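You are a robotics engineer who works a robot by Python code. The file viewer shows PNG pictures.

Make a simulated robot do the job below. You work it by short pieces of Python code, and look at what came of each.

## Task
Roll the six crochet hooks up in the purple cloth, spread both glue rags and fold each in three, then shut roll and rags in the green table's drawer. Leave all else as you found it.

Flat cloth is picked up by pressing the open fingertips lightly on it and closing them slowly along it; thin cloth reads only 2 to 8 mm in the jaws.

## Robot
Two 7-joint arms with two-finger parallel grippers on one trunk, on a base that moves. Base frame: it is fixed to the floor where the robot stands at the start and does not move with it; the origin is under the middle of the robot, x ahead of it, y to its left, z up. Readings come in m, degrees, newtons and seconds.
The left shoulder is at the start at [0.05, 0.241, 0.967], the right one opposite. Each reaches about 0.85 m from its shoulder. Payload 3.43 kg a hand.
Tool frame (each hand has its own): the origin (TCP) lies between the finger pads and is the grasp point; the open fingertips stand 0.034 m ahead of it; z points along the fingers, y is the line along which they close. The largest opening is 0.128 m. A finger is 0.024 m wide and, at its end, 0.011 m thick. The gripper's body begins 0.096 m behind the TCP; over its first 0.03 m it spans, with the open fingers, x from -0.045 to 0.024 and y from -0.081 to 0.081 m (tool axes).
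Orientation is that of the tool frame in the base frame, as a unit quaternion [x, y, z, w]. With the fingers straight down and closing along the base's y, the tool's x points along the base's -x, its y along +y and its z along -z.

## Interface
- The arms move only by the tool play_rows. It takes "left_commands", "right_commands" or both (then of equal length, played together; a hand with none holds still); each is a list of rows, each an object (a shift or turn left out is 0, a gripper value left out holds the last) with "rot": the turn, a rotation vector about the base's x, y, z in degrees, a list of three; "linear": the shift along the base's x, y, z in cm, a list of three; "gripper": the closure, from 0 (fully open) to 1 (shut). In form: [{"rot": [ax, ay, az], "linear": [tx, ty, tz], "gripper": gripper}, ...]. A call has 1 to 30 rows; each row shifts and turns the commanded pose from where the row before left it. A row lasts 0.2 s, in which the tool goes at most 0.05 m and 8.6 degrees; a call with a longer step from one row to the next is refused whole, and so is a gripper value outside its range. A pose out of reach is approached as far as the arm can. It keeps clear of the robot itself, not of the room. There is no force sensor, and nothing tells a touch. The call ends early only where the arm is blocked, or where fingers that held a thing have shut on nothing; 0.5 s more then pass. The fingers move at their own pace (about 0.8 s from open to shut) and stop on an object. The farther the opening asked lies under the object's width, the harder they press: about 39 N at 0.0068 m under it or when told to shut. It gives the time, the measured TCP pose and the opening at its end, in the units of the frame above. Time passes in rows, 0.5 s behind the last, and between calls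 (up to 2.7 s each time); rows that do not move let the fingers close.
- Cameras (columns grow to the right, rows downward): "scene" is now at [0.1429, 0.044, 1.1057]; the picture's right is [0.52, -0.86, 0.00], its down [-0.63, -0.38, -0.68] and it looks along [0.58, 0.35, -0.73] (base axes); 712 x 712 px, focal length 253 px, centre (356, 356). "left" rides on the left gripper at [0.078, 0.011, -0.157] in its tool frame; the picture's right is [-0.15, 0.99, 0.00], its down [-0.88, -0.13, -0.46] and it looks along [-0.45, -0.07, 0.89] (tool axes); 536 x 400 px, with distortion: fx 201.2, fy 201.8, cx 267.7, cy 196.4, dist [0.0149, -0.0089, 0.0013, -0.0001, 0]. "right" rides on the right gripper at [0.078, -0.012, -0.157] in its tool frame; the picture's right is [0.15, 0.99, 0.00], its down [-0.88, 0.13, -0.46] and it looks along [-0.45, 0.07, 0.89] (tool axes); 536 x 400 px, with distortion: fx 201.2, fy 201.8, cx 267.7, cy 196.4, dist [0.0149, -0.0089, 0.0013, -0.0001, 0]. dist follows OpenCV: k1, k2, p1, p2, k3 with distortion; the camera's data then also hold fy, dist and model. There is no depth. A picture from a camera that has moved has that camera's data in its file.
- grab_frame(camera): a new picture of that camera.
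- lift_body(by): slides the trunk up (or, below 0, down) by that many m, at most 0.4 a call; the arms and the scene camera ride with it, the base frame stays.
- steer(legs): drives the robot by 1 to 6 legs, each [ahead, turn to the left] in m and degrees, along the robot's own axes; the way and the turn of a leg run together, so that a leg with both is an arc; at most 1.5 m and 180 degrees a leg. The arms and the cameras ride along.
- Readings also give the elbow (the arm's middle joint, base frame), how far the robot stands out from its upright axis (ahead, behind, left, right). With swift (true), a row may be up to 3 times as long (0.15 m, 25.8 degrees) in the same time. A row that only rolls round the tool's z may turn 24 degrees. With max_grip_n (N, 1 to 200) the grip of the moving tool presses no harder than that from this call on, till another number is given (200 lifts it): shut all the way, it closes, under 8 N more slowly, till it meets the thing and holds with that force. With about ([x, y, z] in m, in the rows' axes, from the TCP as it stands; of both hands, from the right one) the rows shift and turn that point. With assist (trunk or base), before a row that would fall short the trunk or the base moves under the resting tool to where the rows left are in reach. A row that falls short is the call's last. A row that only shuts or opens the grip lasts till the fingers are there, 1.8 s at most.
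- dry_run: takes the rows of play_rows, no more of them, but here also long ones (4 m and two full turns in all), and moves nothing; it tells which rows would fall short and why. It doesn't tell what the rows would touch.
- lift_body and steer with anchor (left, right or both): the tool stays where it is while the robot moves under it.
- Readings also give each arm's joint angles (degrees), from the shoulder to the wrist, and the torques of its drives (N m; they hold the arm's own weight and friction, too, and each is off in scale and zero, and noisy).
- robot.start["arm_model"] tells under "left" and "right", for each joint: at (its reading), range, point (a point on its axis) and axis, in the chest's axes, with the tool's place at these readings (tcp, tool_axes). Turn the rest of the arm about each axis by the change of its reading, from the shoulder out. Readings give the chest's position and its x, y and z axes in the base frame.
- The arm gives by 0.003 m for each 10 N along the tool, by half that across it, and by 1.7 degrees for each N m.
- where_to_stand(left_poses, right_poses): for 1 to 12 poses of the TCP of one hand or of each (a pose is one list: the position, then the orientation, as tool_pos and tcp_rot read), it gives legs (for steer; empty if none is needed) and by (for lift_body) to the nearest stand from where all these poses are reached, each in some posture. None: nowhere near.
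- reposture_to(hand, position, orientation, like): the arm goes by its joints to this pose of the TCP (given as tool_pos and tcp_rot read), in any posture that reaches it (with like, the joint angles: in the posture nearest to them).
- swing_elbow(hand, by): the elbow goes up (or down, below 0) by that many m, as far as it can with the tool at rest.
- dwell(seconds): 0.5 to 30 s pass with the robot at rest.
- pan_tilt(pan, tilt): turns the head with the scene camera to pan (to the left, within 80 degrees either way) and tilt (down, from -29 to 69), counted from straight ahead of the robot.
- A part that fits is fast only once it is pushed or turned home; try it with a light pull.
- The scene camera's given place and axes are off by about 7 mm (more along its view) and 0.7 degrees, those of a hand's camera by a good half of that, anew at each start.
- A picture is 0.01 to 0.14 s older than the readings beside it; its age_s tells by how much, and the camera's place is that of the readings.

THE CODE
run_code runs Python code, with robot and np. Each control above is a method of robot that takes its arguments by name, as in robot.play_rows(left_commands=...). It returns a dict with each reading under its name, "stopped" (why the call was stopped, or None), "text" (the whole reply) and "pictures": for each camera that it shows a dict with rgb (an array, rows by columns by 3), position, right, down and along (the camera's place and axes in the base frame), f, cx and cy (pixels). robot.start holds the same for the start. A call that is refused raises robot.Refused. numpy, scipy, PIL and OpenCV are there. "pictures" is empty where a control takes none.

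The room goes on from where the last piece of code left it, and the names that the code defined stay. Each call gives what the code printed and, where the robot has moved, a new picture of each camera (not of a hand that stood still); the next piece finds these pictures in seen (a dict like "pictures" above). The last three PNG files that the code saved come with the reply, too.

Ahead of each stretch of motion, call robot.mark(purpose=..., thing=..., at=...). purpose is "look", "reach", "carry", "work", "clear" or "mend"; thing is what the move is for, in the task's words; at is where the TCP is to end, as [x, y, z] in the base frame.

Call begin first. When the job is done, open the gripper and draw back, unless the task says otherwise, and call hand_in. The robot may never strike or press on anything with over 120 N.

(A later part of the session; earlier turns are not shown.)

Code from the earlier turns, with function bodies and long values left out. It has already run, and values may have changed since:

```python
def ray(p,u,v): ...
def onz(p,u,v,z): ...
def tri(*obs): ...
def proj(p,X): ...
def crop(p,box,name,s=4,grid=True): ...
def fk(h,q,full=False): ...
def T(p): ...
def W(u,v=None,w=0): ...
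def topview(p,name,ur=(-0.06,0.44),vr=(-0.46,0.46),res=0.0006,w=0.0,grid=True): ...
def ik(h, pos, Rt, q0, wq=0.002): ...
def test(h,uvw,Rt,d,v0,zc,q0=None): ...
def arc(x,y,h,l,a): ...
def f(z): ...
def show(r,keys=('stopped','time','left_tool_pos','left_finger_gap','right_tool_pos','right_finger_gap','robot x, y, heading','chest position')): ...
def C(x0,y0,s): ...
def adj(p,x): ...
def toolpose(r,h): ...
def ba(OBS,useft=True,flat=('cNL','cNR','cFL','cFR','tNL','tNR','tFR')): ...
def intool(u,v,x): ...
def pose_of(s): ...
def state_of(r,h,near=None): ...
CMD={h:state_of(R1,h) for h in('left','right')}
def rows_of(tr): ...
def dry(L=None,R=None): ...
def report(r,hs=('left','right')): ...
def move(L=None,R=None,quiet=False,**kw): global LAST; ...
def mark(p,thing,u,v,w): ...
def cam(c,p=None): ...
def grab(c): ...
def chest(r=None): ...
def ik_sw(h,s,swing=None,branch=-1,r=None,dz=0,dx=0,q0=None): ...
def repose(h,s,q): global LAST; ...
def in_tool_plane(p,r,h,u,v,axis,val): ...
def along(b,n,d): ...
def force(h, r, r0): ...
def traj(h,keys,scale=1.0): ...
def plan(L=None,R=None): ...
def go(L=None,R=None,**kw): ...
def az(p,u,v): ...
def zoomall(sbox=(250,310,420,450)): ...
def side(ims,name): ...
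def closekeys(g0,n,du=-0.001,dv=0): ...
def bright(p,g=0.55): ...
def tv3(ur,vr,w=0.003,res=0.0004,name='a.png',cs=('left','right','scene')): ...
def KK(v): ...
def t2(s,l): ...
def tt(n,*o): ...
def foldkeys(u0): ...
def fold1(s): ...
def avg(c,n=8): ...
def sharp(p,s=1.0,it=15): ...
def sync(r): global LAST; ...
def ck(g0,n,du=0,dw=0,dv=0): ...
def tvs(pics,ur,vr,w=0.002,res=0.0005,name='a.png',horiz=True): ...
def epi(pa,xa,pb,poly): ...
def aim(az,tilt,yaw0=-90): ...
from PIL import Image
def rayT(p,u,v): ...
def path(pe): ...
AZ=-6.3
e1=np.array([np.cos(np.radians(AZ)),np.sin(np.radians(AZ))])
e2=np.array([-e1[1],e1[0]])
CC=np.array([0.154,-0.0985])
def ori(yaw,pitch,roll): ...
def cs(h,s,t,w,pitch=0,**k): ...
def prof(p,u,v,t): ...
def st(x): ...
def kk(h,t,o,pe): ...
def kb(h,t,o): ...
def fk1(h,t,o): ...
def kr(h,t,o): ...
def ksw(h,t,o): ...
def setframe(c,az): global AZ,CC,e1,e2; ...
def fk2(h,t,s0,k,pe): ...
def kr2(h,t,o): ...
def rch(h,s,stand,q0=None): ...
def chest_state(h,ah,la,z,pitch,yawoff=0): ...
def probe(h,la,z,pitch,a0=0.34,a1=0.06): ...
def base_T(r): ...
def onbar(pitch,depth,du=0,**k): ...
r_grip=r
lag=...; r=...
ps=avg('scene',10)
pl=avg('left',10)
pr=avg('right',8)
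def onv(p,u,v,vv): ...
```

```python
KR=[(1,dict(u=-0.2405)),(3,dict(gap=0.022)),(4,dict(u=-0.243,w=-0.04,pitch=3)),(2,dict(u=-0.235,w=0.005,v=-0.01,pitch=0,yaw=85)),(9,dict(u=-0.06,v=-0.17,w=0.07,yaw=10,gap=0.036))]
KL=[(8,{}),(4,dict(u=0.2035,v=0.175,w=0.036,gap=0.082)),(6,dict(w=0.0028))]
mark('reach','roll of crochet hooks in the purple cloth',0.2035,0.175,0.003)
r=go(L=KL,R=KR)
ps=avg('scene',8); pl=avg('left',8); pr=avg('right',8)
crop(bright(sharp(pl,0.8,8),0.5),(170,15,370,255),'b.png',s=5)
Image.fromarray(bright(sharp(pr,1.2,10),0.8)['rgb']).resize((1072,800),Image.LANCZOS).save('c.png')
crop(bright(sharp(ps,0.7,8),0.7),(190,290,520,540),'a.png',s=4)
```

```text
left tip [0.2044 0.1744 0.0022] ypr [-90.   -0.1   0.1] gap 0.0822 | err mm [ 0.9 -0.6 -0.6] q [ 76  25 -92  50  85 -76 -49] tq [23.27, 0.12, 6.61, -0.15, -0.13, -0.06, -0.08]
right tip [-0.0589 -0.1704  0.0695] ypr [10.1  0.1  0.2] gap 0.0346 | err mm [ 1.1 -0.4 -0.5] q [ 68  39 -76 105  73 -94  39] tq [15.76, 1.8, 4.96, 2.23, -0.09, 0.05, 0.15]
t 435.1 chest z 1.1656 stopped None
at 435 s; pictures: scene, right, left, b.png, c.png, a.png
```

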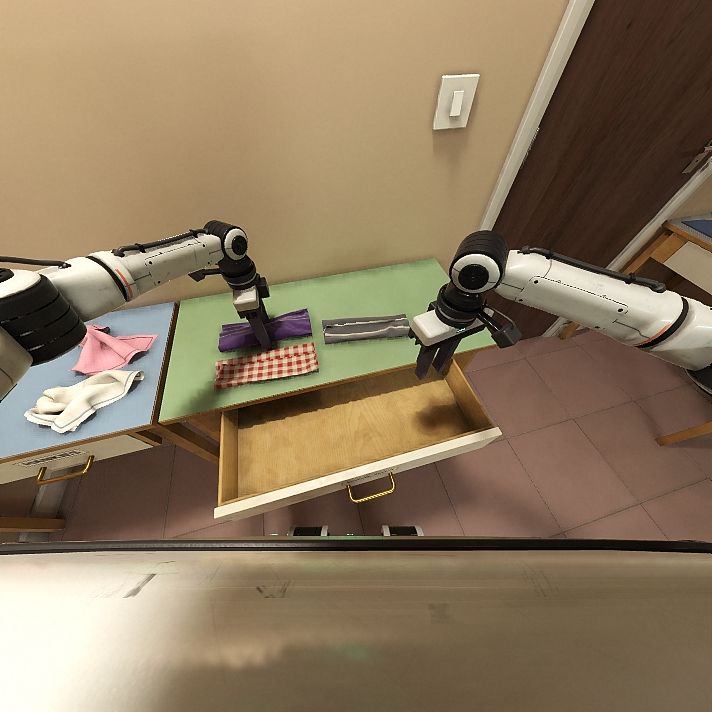

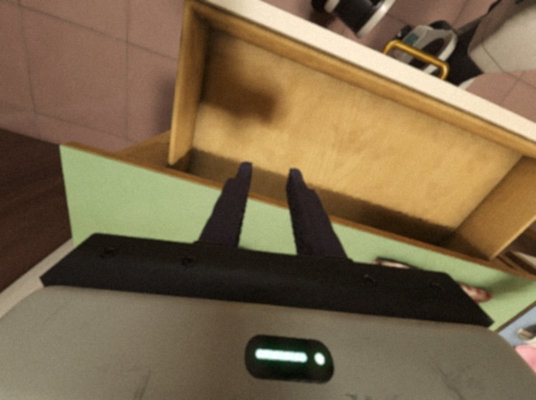

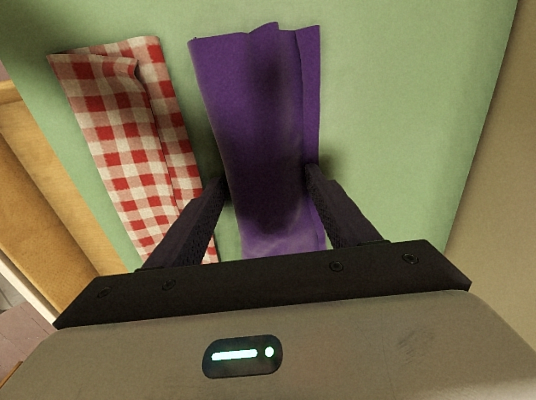

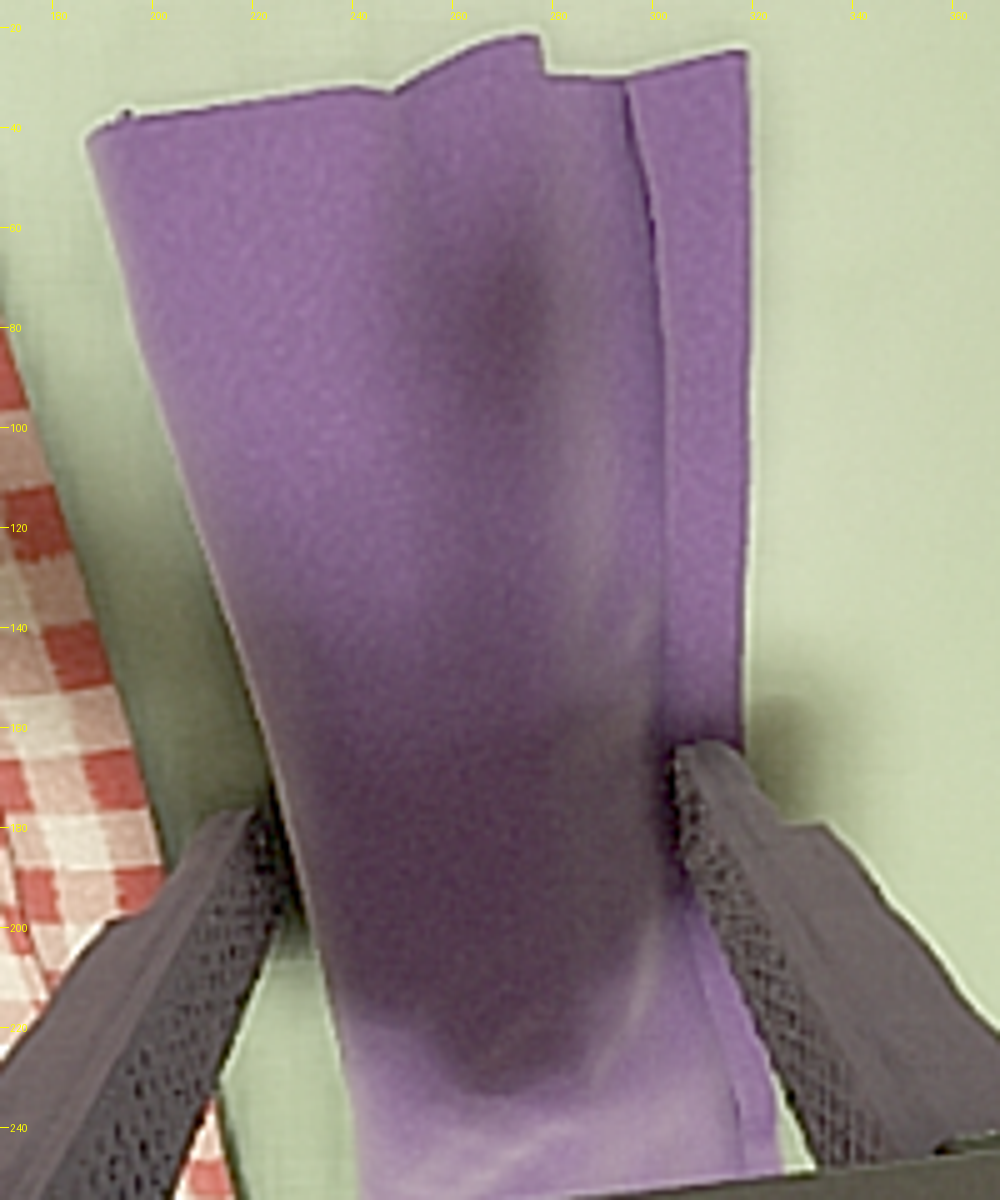

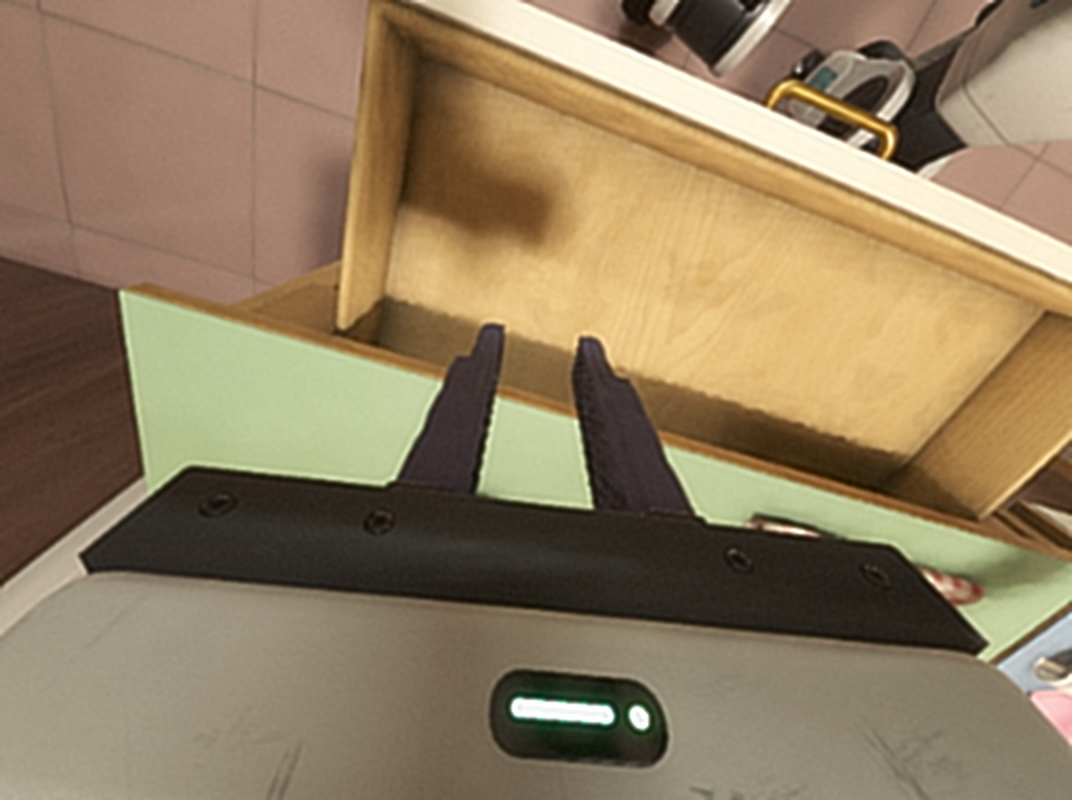

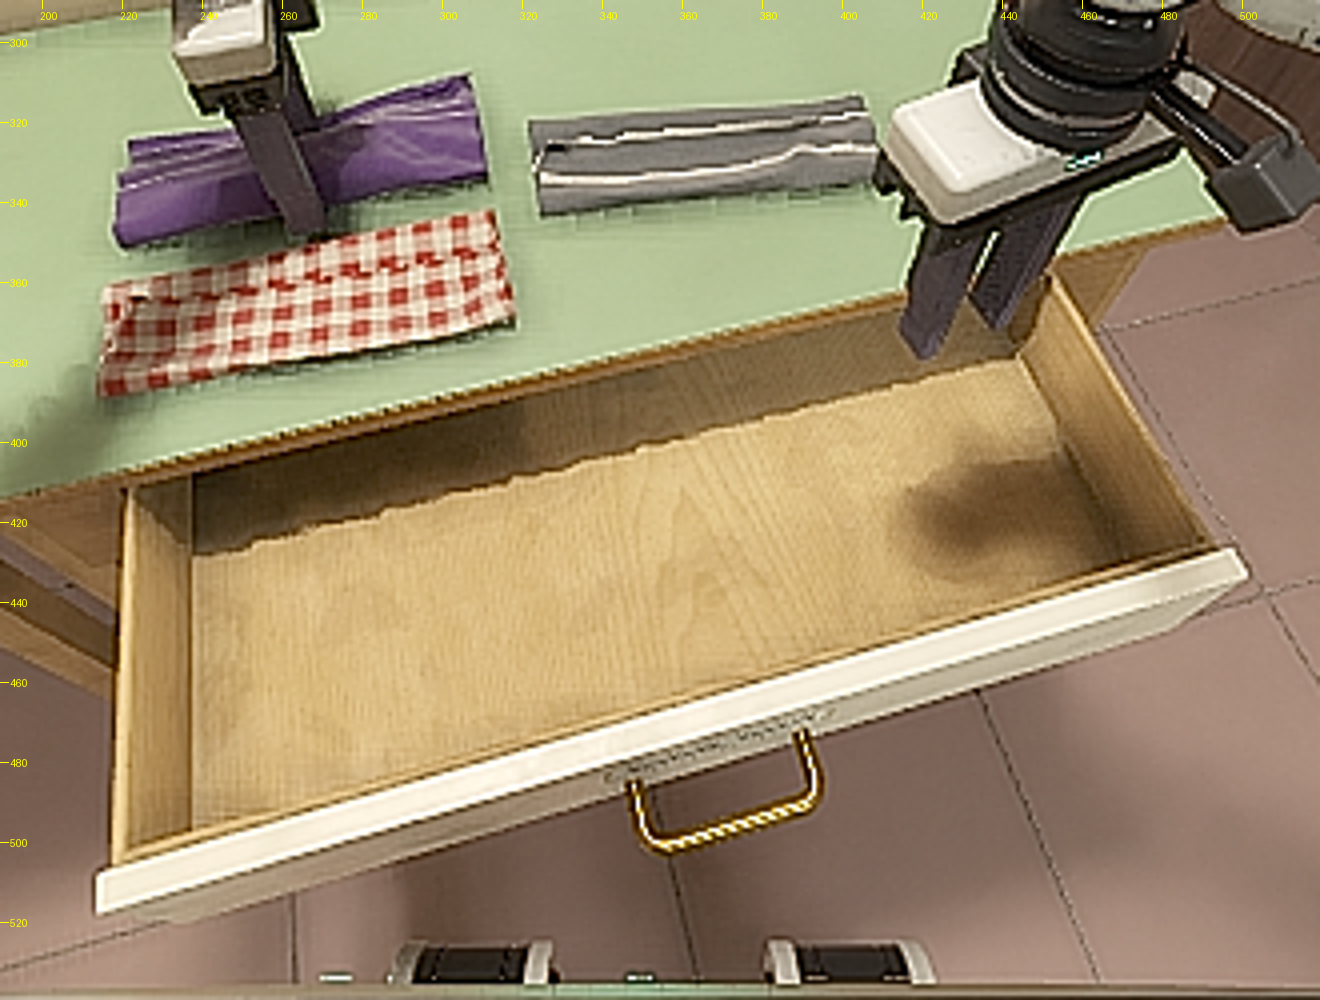

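```python
print('floor R',epi(ps,(455,397),pr,[(207,35),(190,160)]),'floor L',epi(ps,(237,460),pr,[(523,155),(442,243)]))
for w_ in [-0.10,-0.11]: print(w_,T(onz(pr,208,30,0.75+w_)).round(3),T(onz(pr,523,155,0.75+w_)).round(3))
mark('carry','roll of crochet hooks in the purple cloth',-0.12,0.13,-0.10)
r=go(L=[(8,dict(gap=0.035,dw=-0.0002)),(3,dict(gap=0.0,dw=-0.0001)),(3,dict(dw=0.0001))],max_grip_n=18)
pl=avg('left',6);ps=avg('scene',6)
crop(bright(sharp(pl,0.8,8),0.5),(170,5,370,255),'b.png',s=5)
crop(bright(sharp(ps,0.7,8),0.6),(205,285,325,375),'a.png',s=8)
```

```text
floor R (array([-0.0671, -0.2981, -0.1068]), [0.0001, 0.0001]) floor L (array([-0.0785,  0.2954, -0.1133]), [0.0, 0.0])
-0.1 [-0.175 -0.297 -0.1  ] [-0.176  0.279 -0.1  ]
-0.11 [-0.176 -0.3   -0.11 ] [-0.177  0.292 -0.11 ]
left tip [0.2046 0.1747 0.0022] ypr [-90.    0.    0.2] gap 0.0273 | err mm [ 1.1 -0.3 -0.4] q [ 78  25 -95  50  88 -75 -49] tq [23.7, -0.43, 6.59, -0.55, -0.17, -0.04, -0.08]
t 445.9 chest z 1.1648 stopped None
at 446 s; pictures: scene, left, b.png, a.png
```

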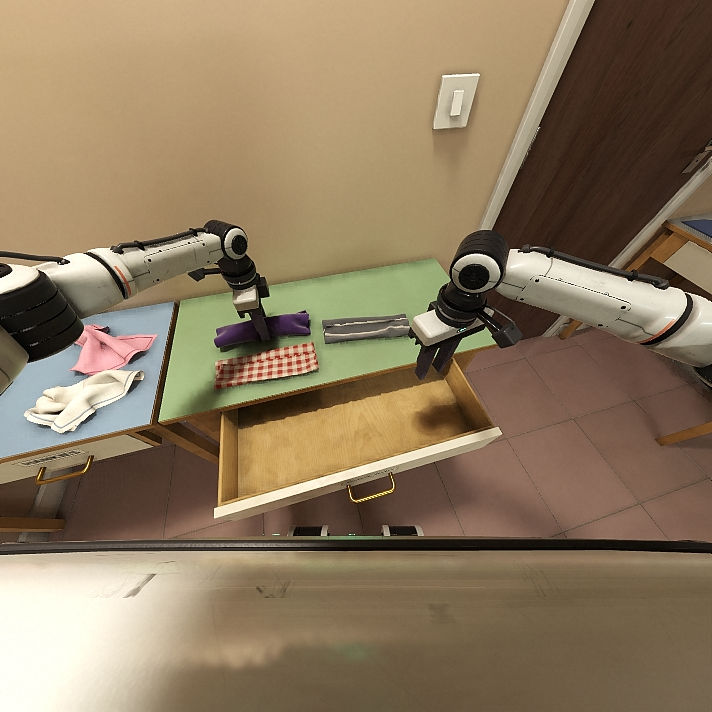

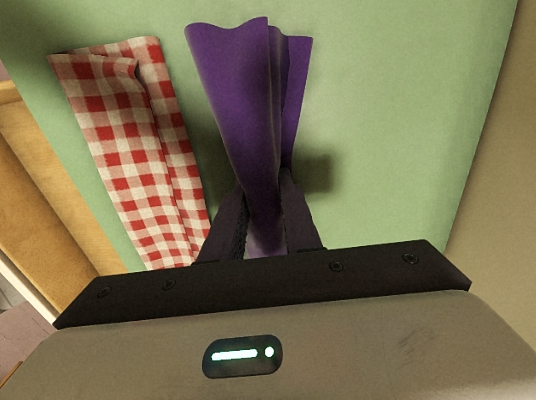

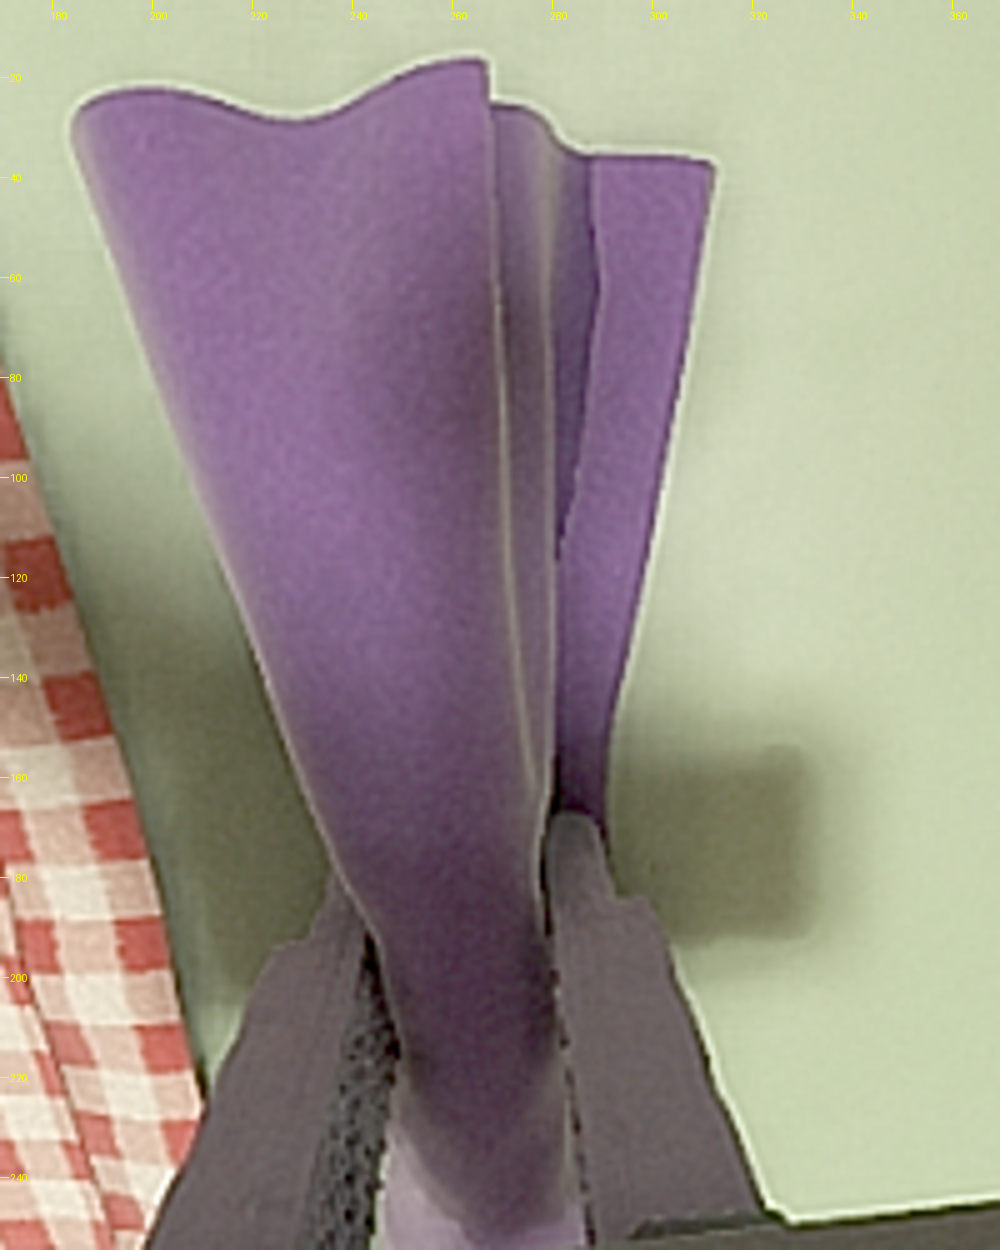

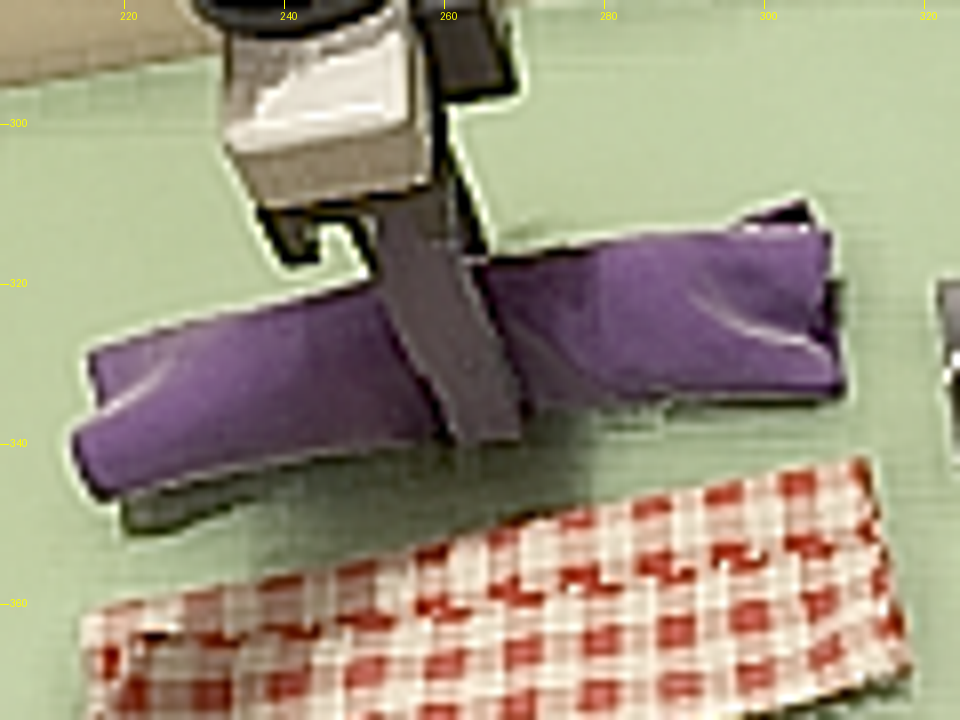

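```python
r=go(L=[(3,dict(dw=0.010)),(4,dict(u=0.19,w=0.045))])
pl=avg('left',4);ps=avg('scene',4)
crop(bright(sharp(pl,0.8,8),0.5),(170,5,370,255),'b.png',s=4)
crop(bright(sharp(ps,0.7,8),0.6),(195,275,325,375),'a.png',s=8)
```

```text
left tip [0.1916 0.1748 0.0444] ypr [-90.    0.    0.2] gap 0.0273 | err mm [ 1.6 -0.2 -0.6] q [ 81  29 -94  60  87 -79 -44] tq [23.23, -0.72, 7.87, -0.35, -0.2, 0.01, -0.06]
t 448.0 chest z 1.1648 stopped None
at 449 s; pictures: scene, left, b.png, a.png
```

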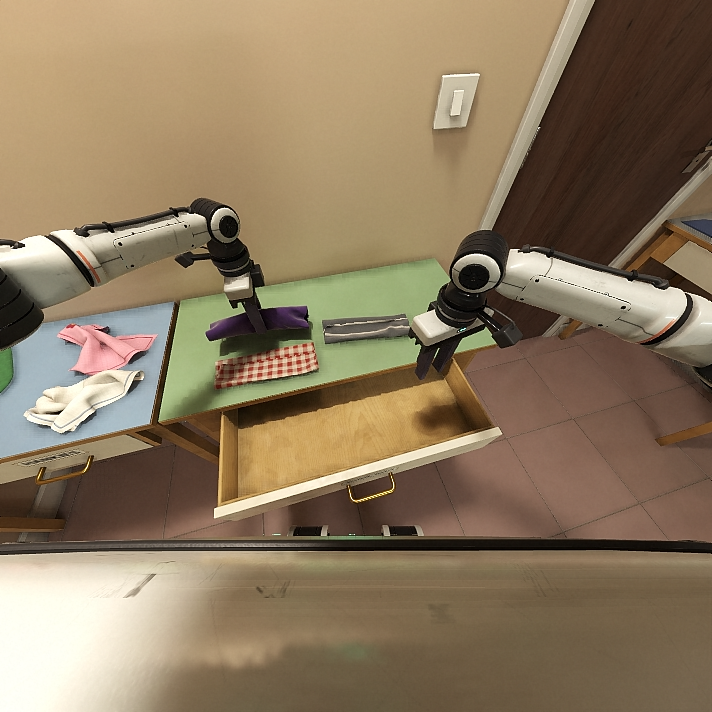

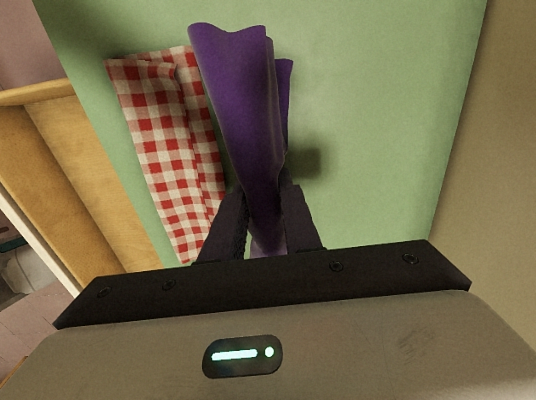

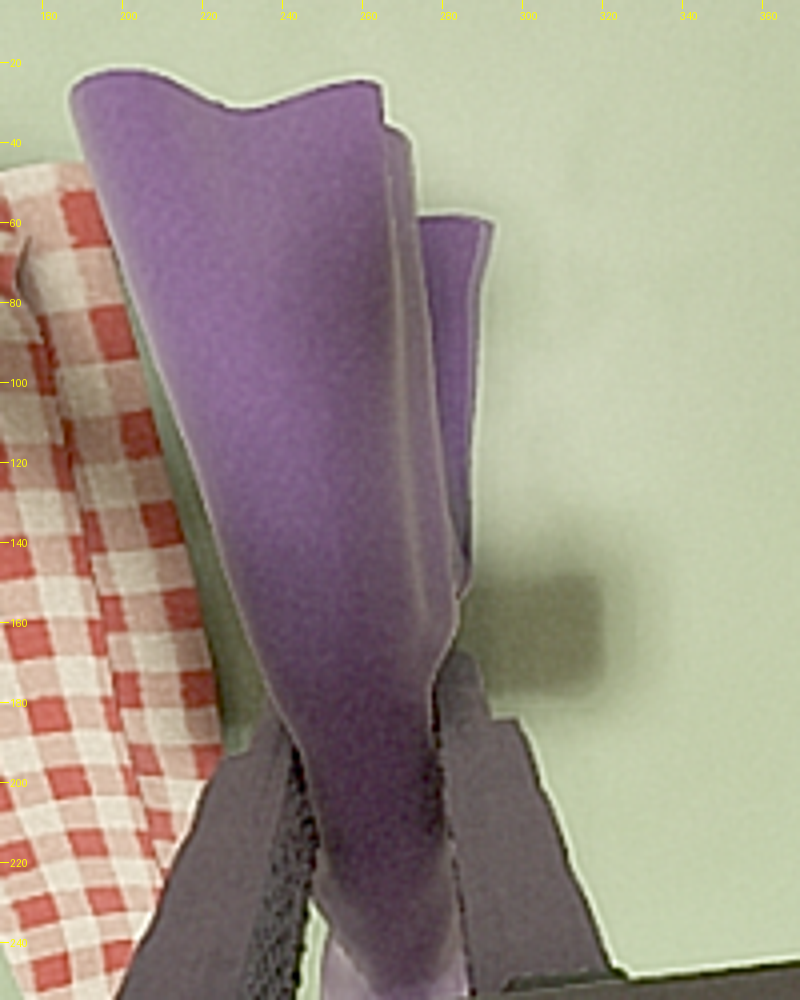

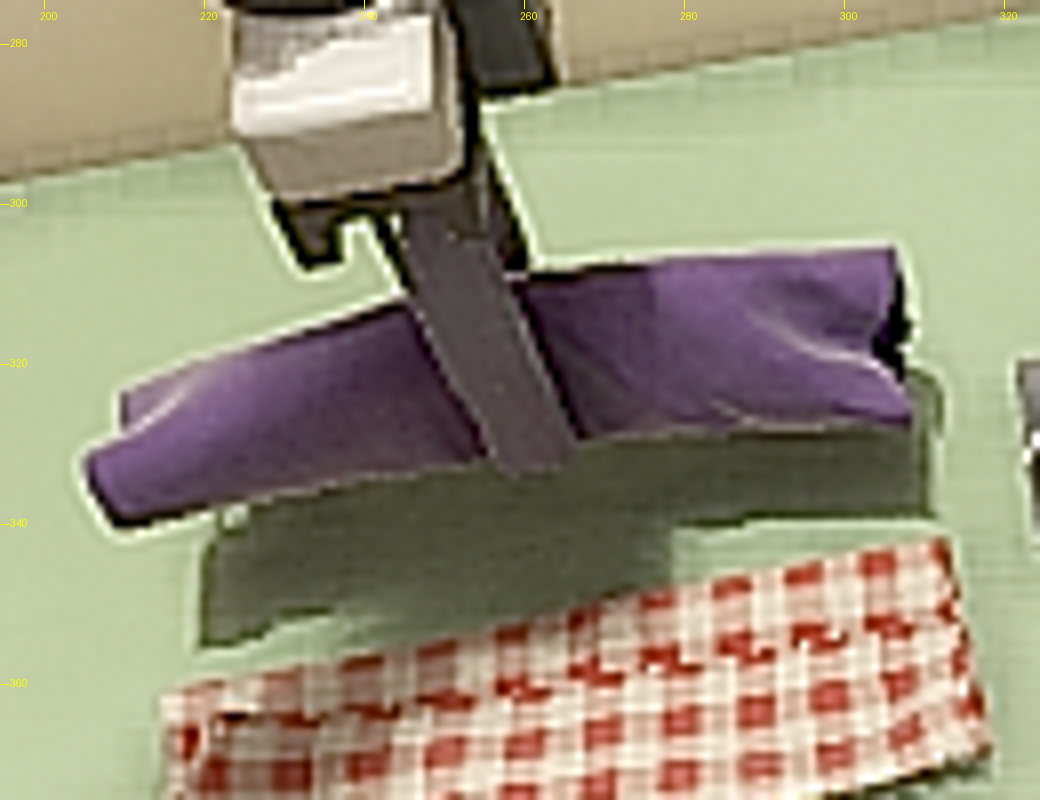

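```python
mark('carry','roll of crochet hooks in the purple cloth',-0.044,0.148,-0.104)
KL=[(3,dict(u=0.15,w=0.07)),(5,dict(u=-0.01,v=0.158,w=0.066)),(4,dict(u=-0.08,v=0.149,w=0.01,pitch=3)),(5,dict(u=-0.082,v=0.148,w=-0.074,pitch=6)),(6,dict(u=-0.044,w=-0.103,pitch=10))]
r=go(L=KL)
pl=avg('left',4);ps=avg('scene',4);pr=avg('right',4)
crop(bright(sharp(pl,0.8,8),0.5),(170,5,370,255),'b.png',s=4)
crop(bright(sharp(pr,1.2,10),0.5),(330,130,536,290),'a.png',s=5)
```

```text
left tip [-0.0425  0.1479 -0.1034] ypr [-89.9  10.2   0.1] gap 0.0239 | err mm [ 1.5 -0.1 -0.4] q [  64   36 -110  109   45  -68   14] tq [14.39, 0.24, 7.0, 3.53, -0.34, -0.07, -0.04]
t 453.7 chest z 1.165 stopped None
at 457 s; pictures: scene, left, b.png, a.png
```

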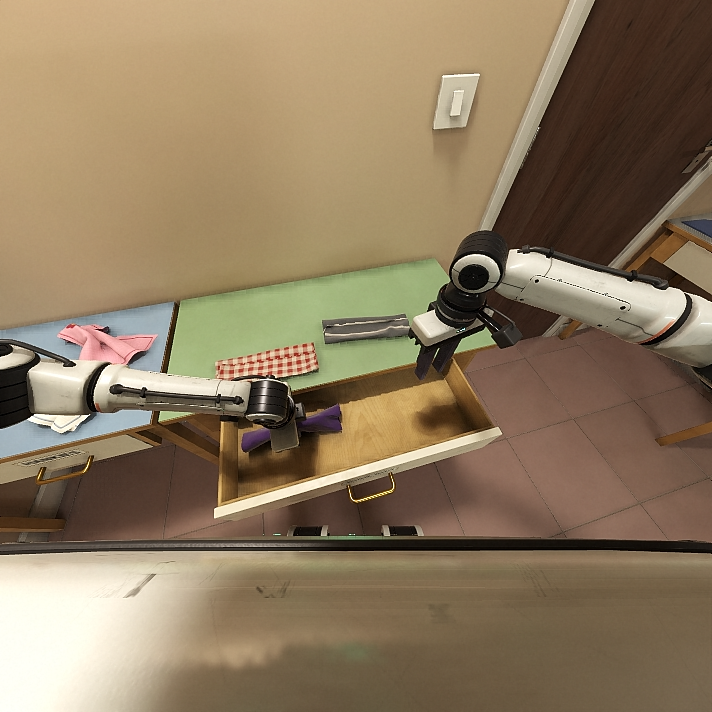

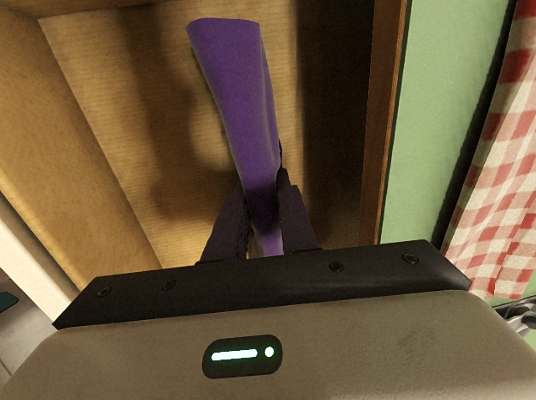

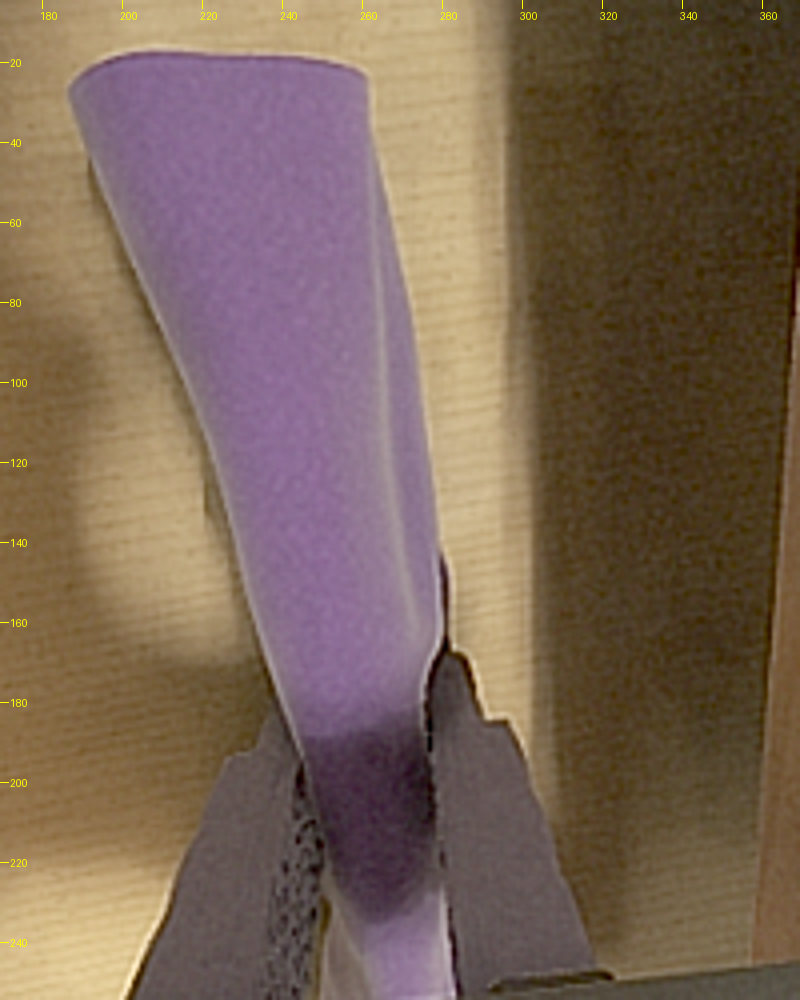

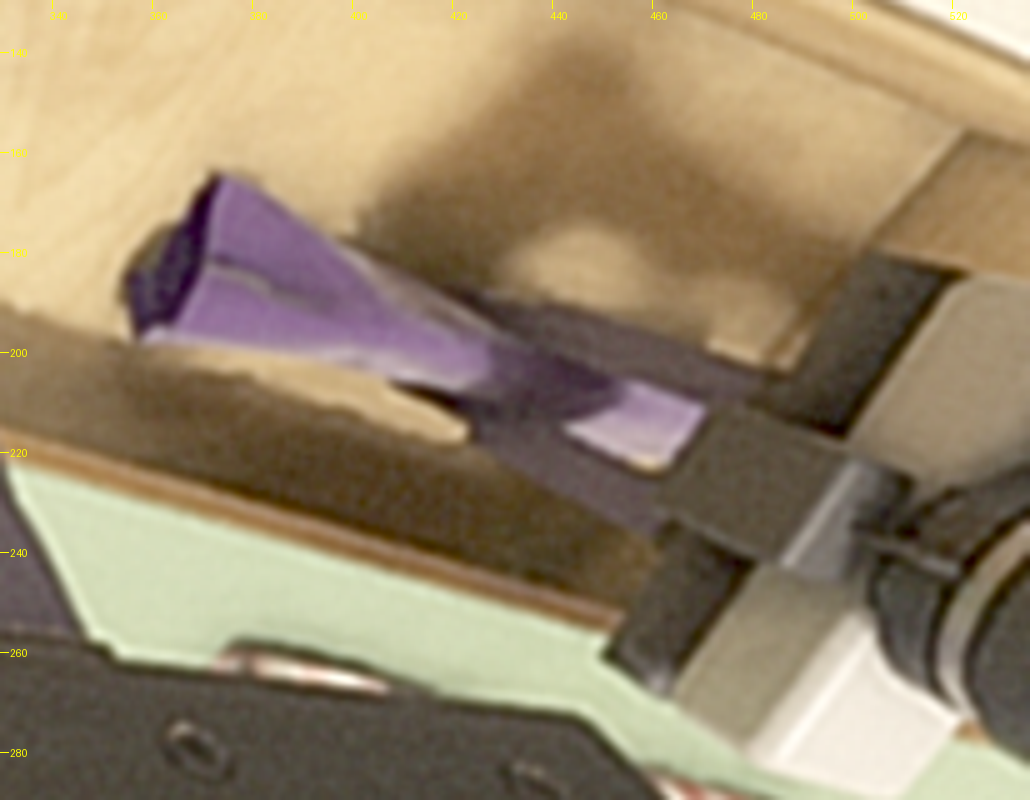

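```python
r=go(L=[(3,dict(u=-0.044,w=-0.1058,pitch=3))])
mark('clear','roll of crochet hooks in the purple cloth',-0.05,0.148,0.02)
r=go(L=[(7,dict(gap=0.052,dw=0.0008)),(2,{})],max_grip_n=18)
pl=avg('left',4);ps=avg('scene',4);pr=avg('right',4)
crop(bright(sharp(pl,0.8,8),0.5),(170,5,370,255),'b.png',s=4)
crop(bright(sharp(pr,1.2,10),0.5),(330,130,536,290),'a.png',s=5)
```

```text
left tip [-0.0427  0.1472 -0.1056] ypr [-89.9   2.9  -0. ] gap 0.0237 | err mm [ 1.3 -0.8  0.2] q [  65   36 -108  104   57  -65    5] tq [15.32, 0.4, 7.14, 2.71, -0.18, -0.01, -0.08]
t 461.0 chest z 1.165 stopped None
left tip [-0.0426  0.1476 -0.106 ] ypr [-89.9   3.    0. ] gap 0.0525 | err mm [ 1.4 -0.4 -1. ] q [  65   36 -108  104   56  -65    5] tq [15.38, -0.11, 7.27, 2.54, -0.19, -0.08, -0.08]
t 463.9 chest z 1.165 stopped None
at 464 s; pictures: scene, left, b.png, a.png
```

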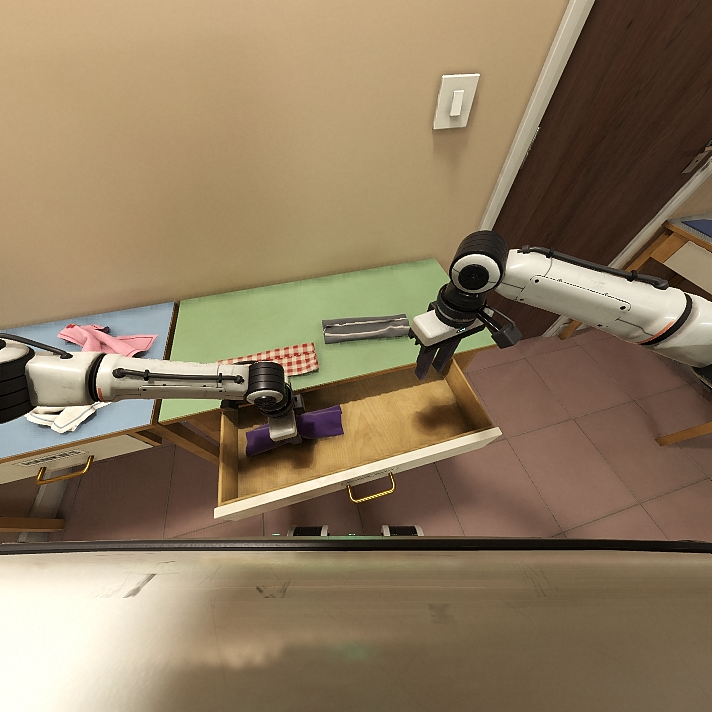

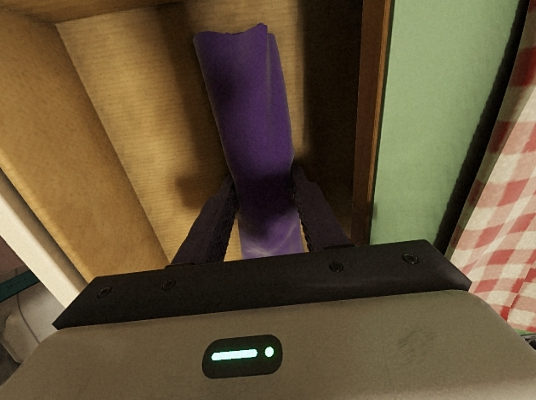

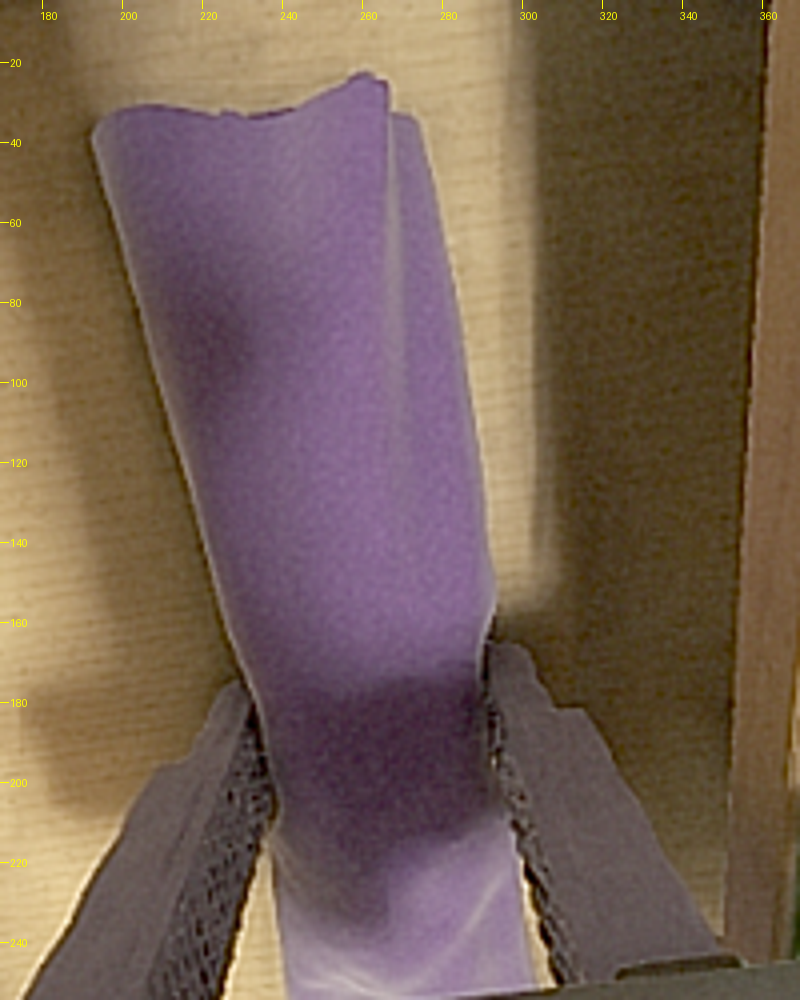

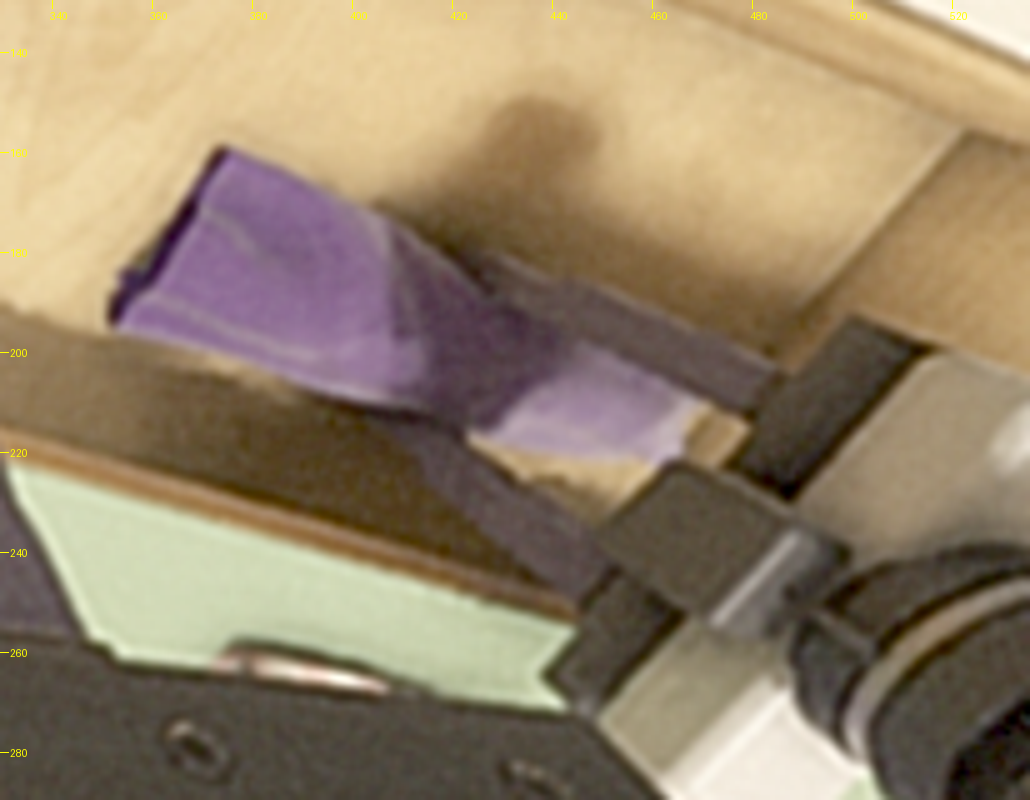

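```python
def ce(h,s,t,w,roll=5.5,**k):
    p=CC+s*e1+t*e2;return dict(u=p[0],v=p[1],w=w,**aim(AZ,-roll if h=='left' else roll,0),**k)
setframe((0.144,-0.097),-6.8)
print(ce('left',0,0.105,0.02),ce('right',0,-0.105,0.02))
KL=[(2,dict(gap=0.064,du=-0.002,dw=0.001)),(4,dict(u=-0.049,w=-0.055)),(3,dict(u=-0.054,w=0.02)),(7,dict(u=0.06,v=0.07,w=0.07,yaw=-45,pitch=0,roll=-2,gap=0.028)),(7,ce('left',0,0.105,0.024))]
KR=[(13,{}),(10,ce('right',0,-0.105,0.024,gap=0.028))]
mark('reach','grey striped glue rag, folded',0.157,0.007,0.003)
r=go(L=KL,R=KR,max_grip_n=200)
ps=avg('scene',8); pl=avg('left',8); pr=avg('right',8)
crop(bright(sharp(ps,0.7,8),0.6),(205,295,445,475),'b.png',s=5)
tvs([bright(sharp(ps,0.7,8),0.7),bright(pl,0.6),bright(sharp(pr,1.2,10),0.6)],(0.06,0.24),(-0.26,0.06),res=0.0004,name='a.png',w=0.003,horiz=False)
```

```text
{'u': np.float64(0.15643241667218258), 'v': np.float64(0.0072613783511863705), 'w': 0.02, 'yaw': np.float64(-6.7689852956785534), 'pitch': np.float64(-0.6502361109582322), 'roll': np.float64(-5.461545053123328)} {'u': np.float64(0.1315675833278174), 'v': np.float64(-0.20126137835118638), 'w': 0.02, 'yaw': np.float64(-6.7689852956785534), 'pitch': np.float64(0.6502361109582322), 'roll': np.float64(5.461545053123328)}
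left tip [0.1566 0.0063 0.0235] ypr [-7.  -0.8 -5.8] gap 0.0291 | err mm [ 0.2 -1.  -0.5] q [ 76   8 -87  46  84 -77  45] tq [24.33, -0.88, 6.37, 1.07, -0.12, 0.14, -0.01]
right tip [ 0.1328 -0.2012  0.0235] ypr [-6.6  0.9  5.7] gap 0.0286 | err mm [ 1.2  0.1 -0.5] q [ 74   6 -73  29  74 -82  12] tq [20.81, 0.19, 2.52, 2.57, -0.05, 0.18, 0.15]
t 470.0 chest z 1.1649 stopped None
at 470 s; pictures: scene, right, left, b.png, a.png
```

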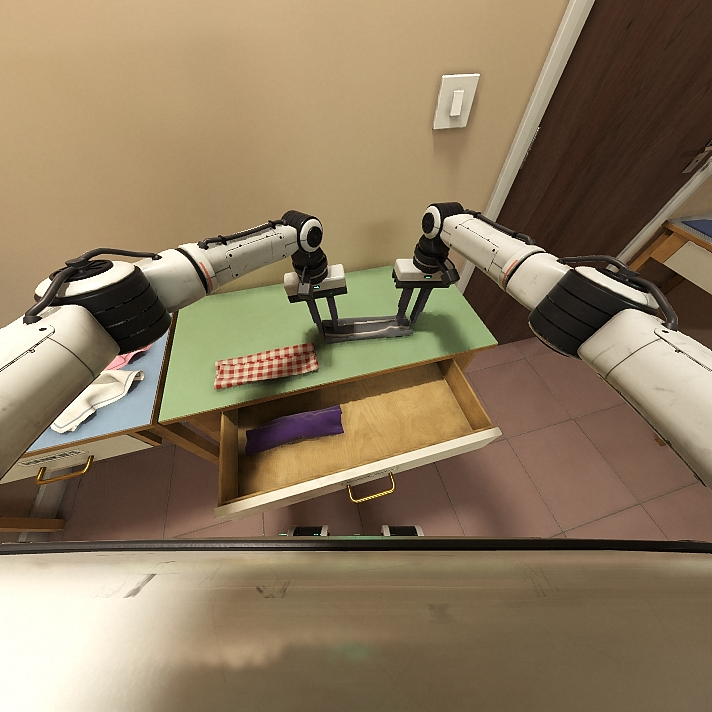

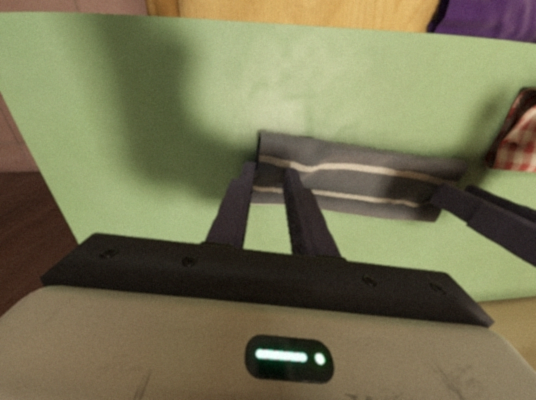

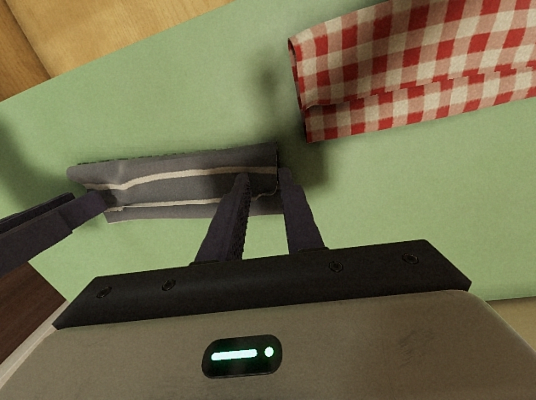

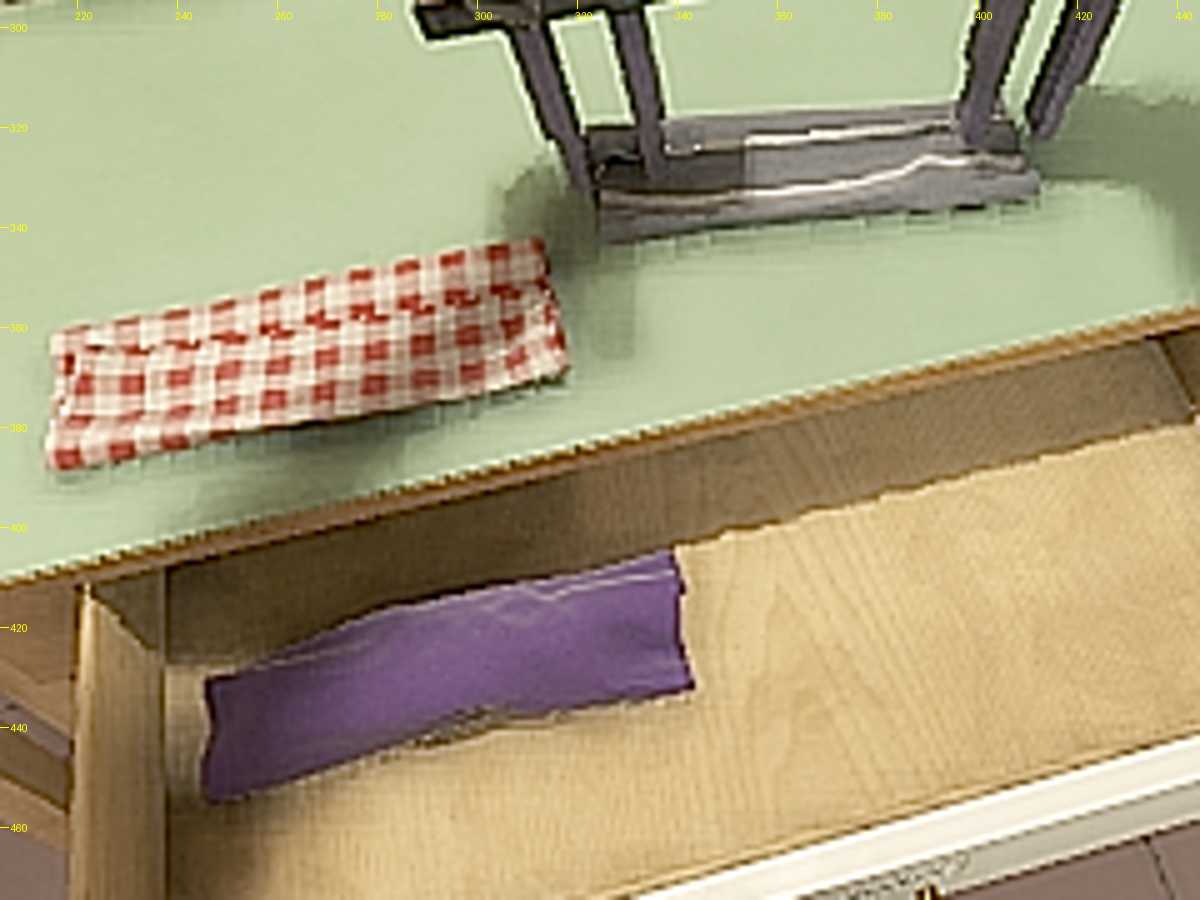

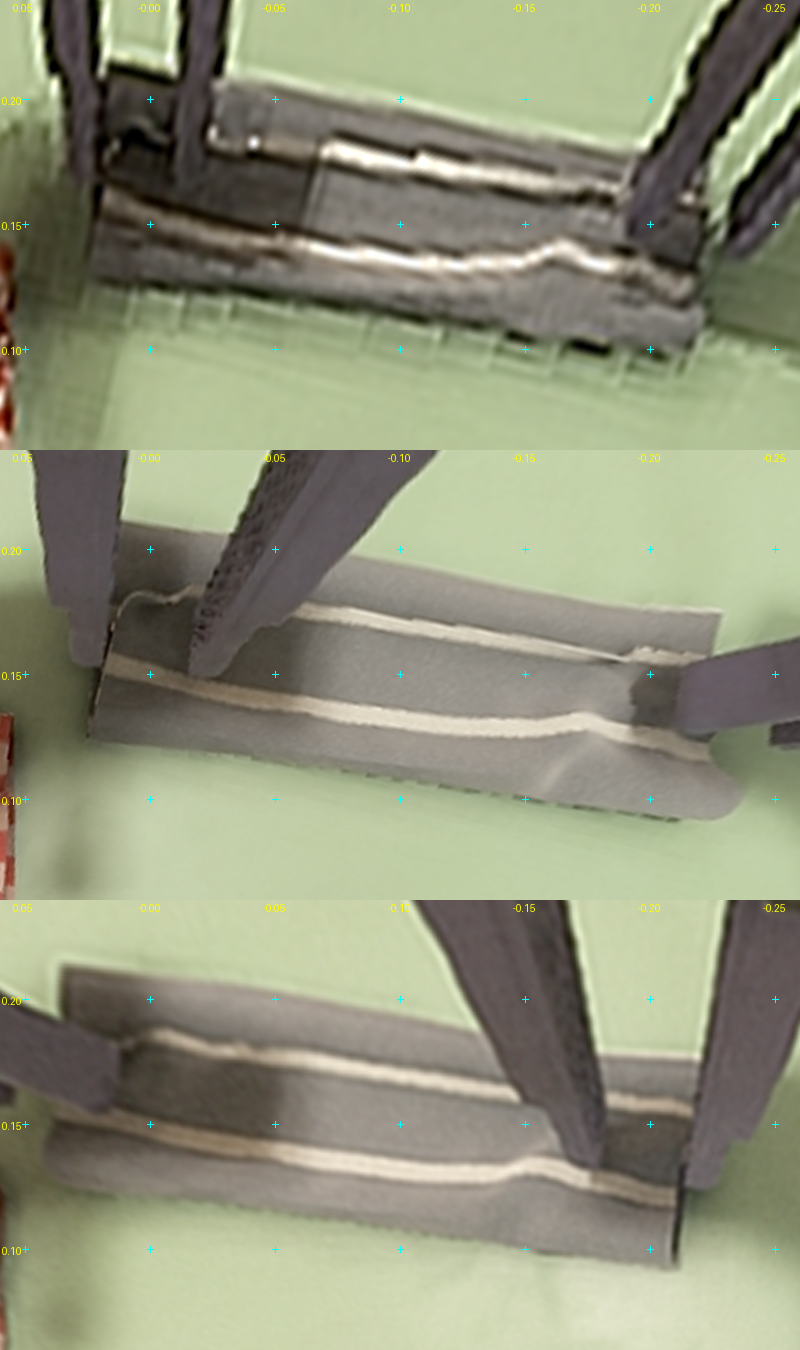

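```python
KL=[(4,ce('left',0,0.1062,0.0006)),(1,{})]+ck(0.028,7,-0.0015*e2[0],0,-0.0015*e2[1])
KR=[(4,ce('right',0,-0.1060,0.0006)),(1,{})]+ck(0.028,7,0.0015*e2[0],0,0.0015*e2[1])
r=go(L=KL,R=KR,max_grip_n=12)
ps=avg('scene',6); pl=avg('left',6); pr=avg('right',6)
crop(bright(sharp(ps,0.7,8),0.6),(305,295,425,355),'a.png',s=9)
crop(bright(sharp(pl,0.8,8),0.5),(170,115,330,245),'b.png',s=6)
crop(bright(sharp(pr,1.2,14),0.5),(210,110,370,240),'c.png',s=6)
```

```text
left tip [ 0.1563 -0.0038  0.0031] ypr [-6.9 -0.9 -5.6] gap 0.0052 | err mm [ 1.  -1.8  2.5] q [ 74   4 -87  39  83 -75  43] tq [21.03, -1.45, 4.03, 0.07, -0.33, -0.14, -0.03]
right tip [ 0.1342 -0.1924  0.0024] ypr [-6.5  0.6  5.7] gap 0.0099 | err mm [ 1.5 -0.5  1.8] q [ 73   2 -72  21  74 -79   9] tq [18.23, -0.56, 1.77, 2.09, -0.05, 0.14, 0.12]
t 473.4 chest z 1.1649 stopped None
at 473 s; pictures: scene, right, left, a.png, b.png, c.png
```

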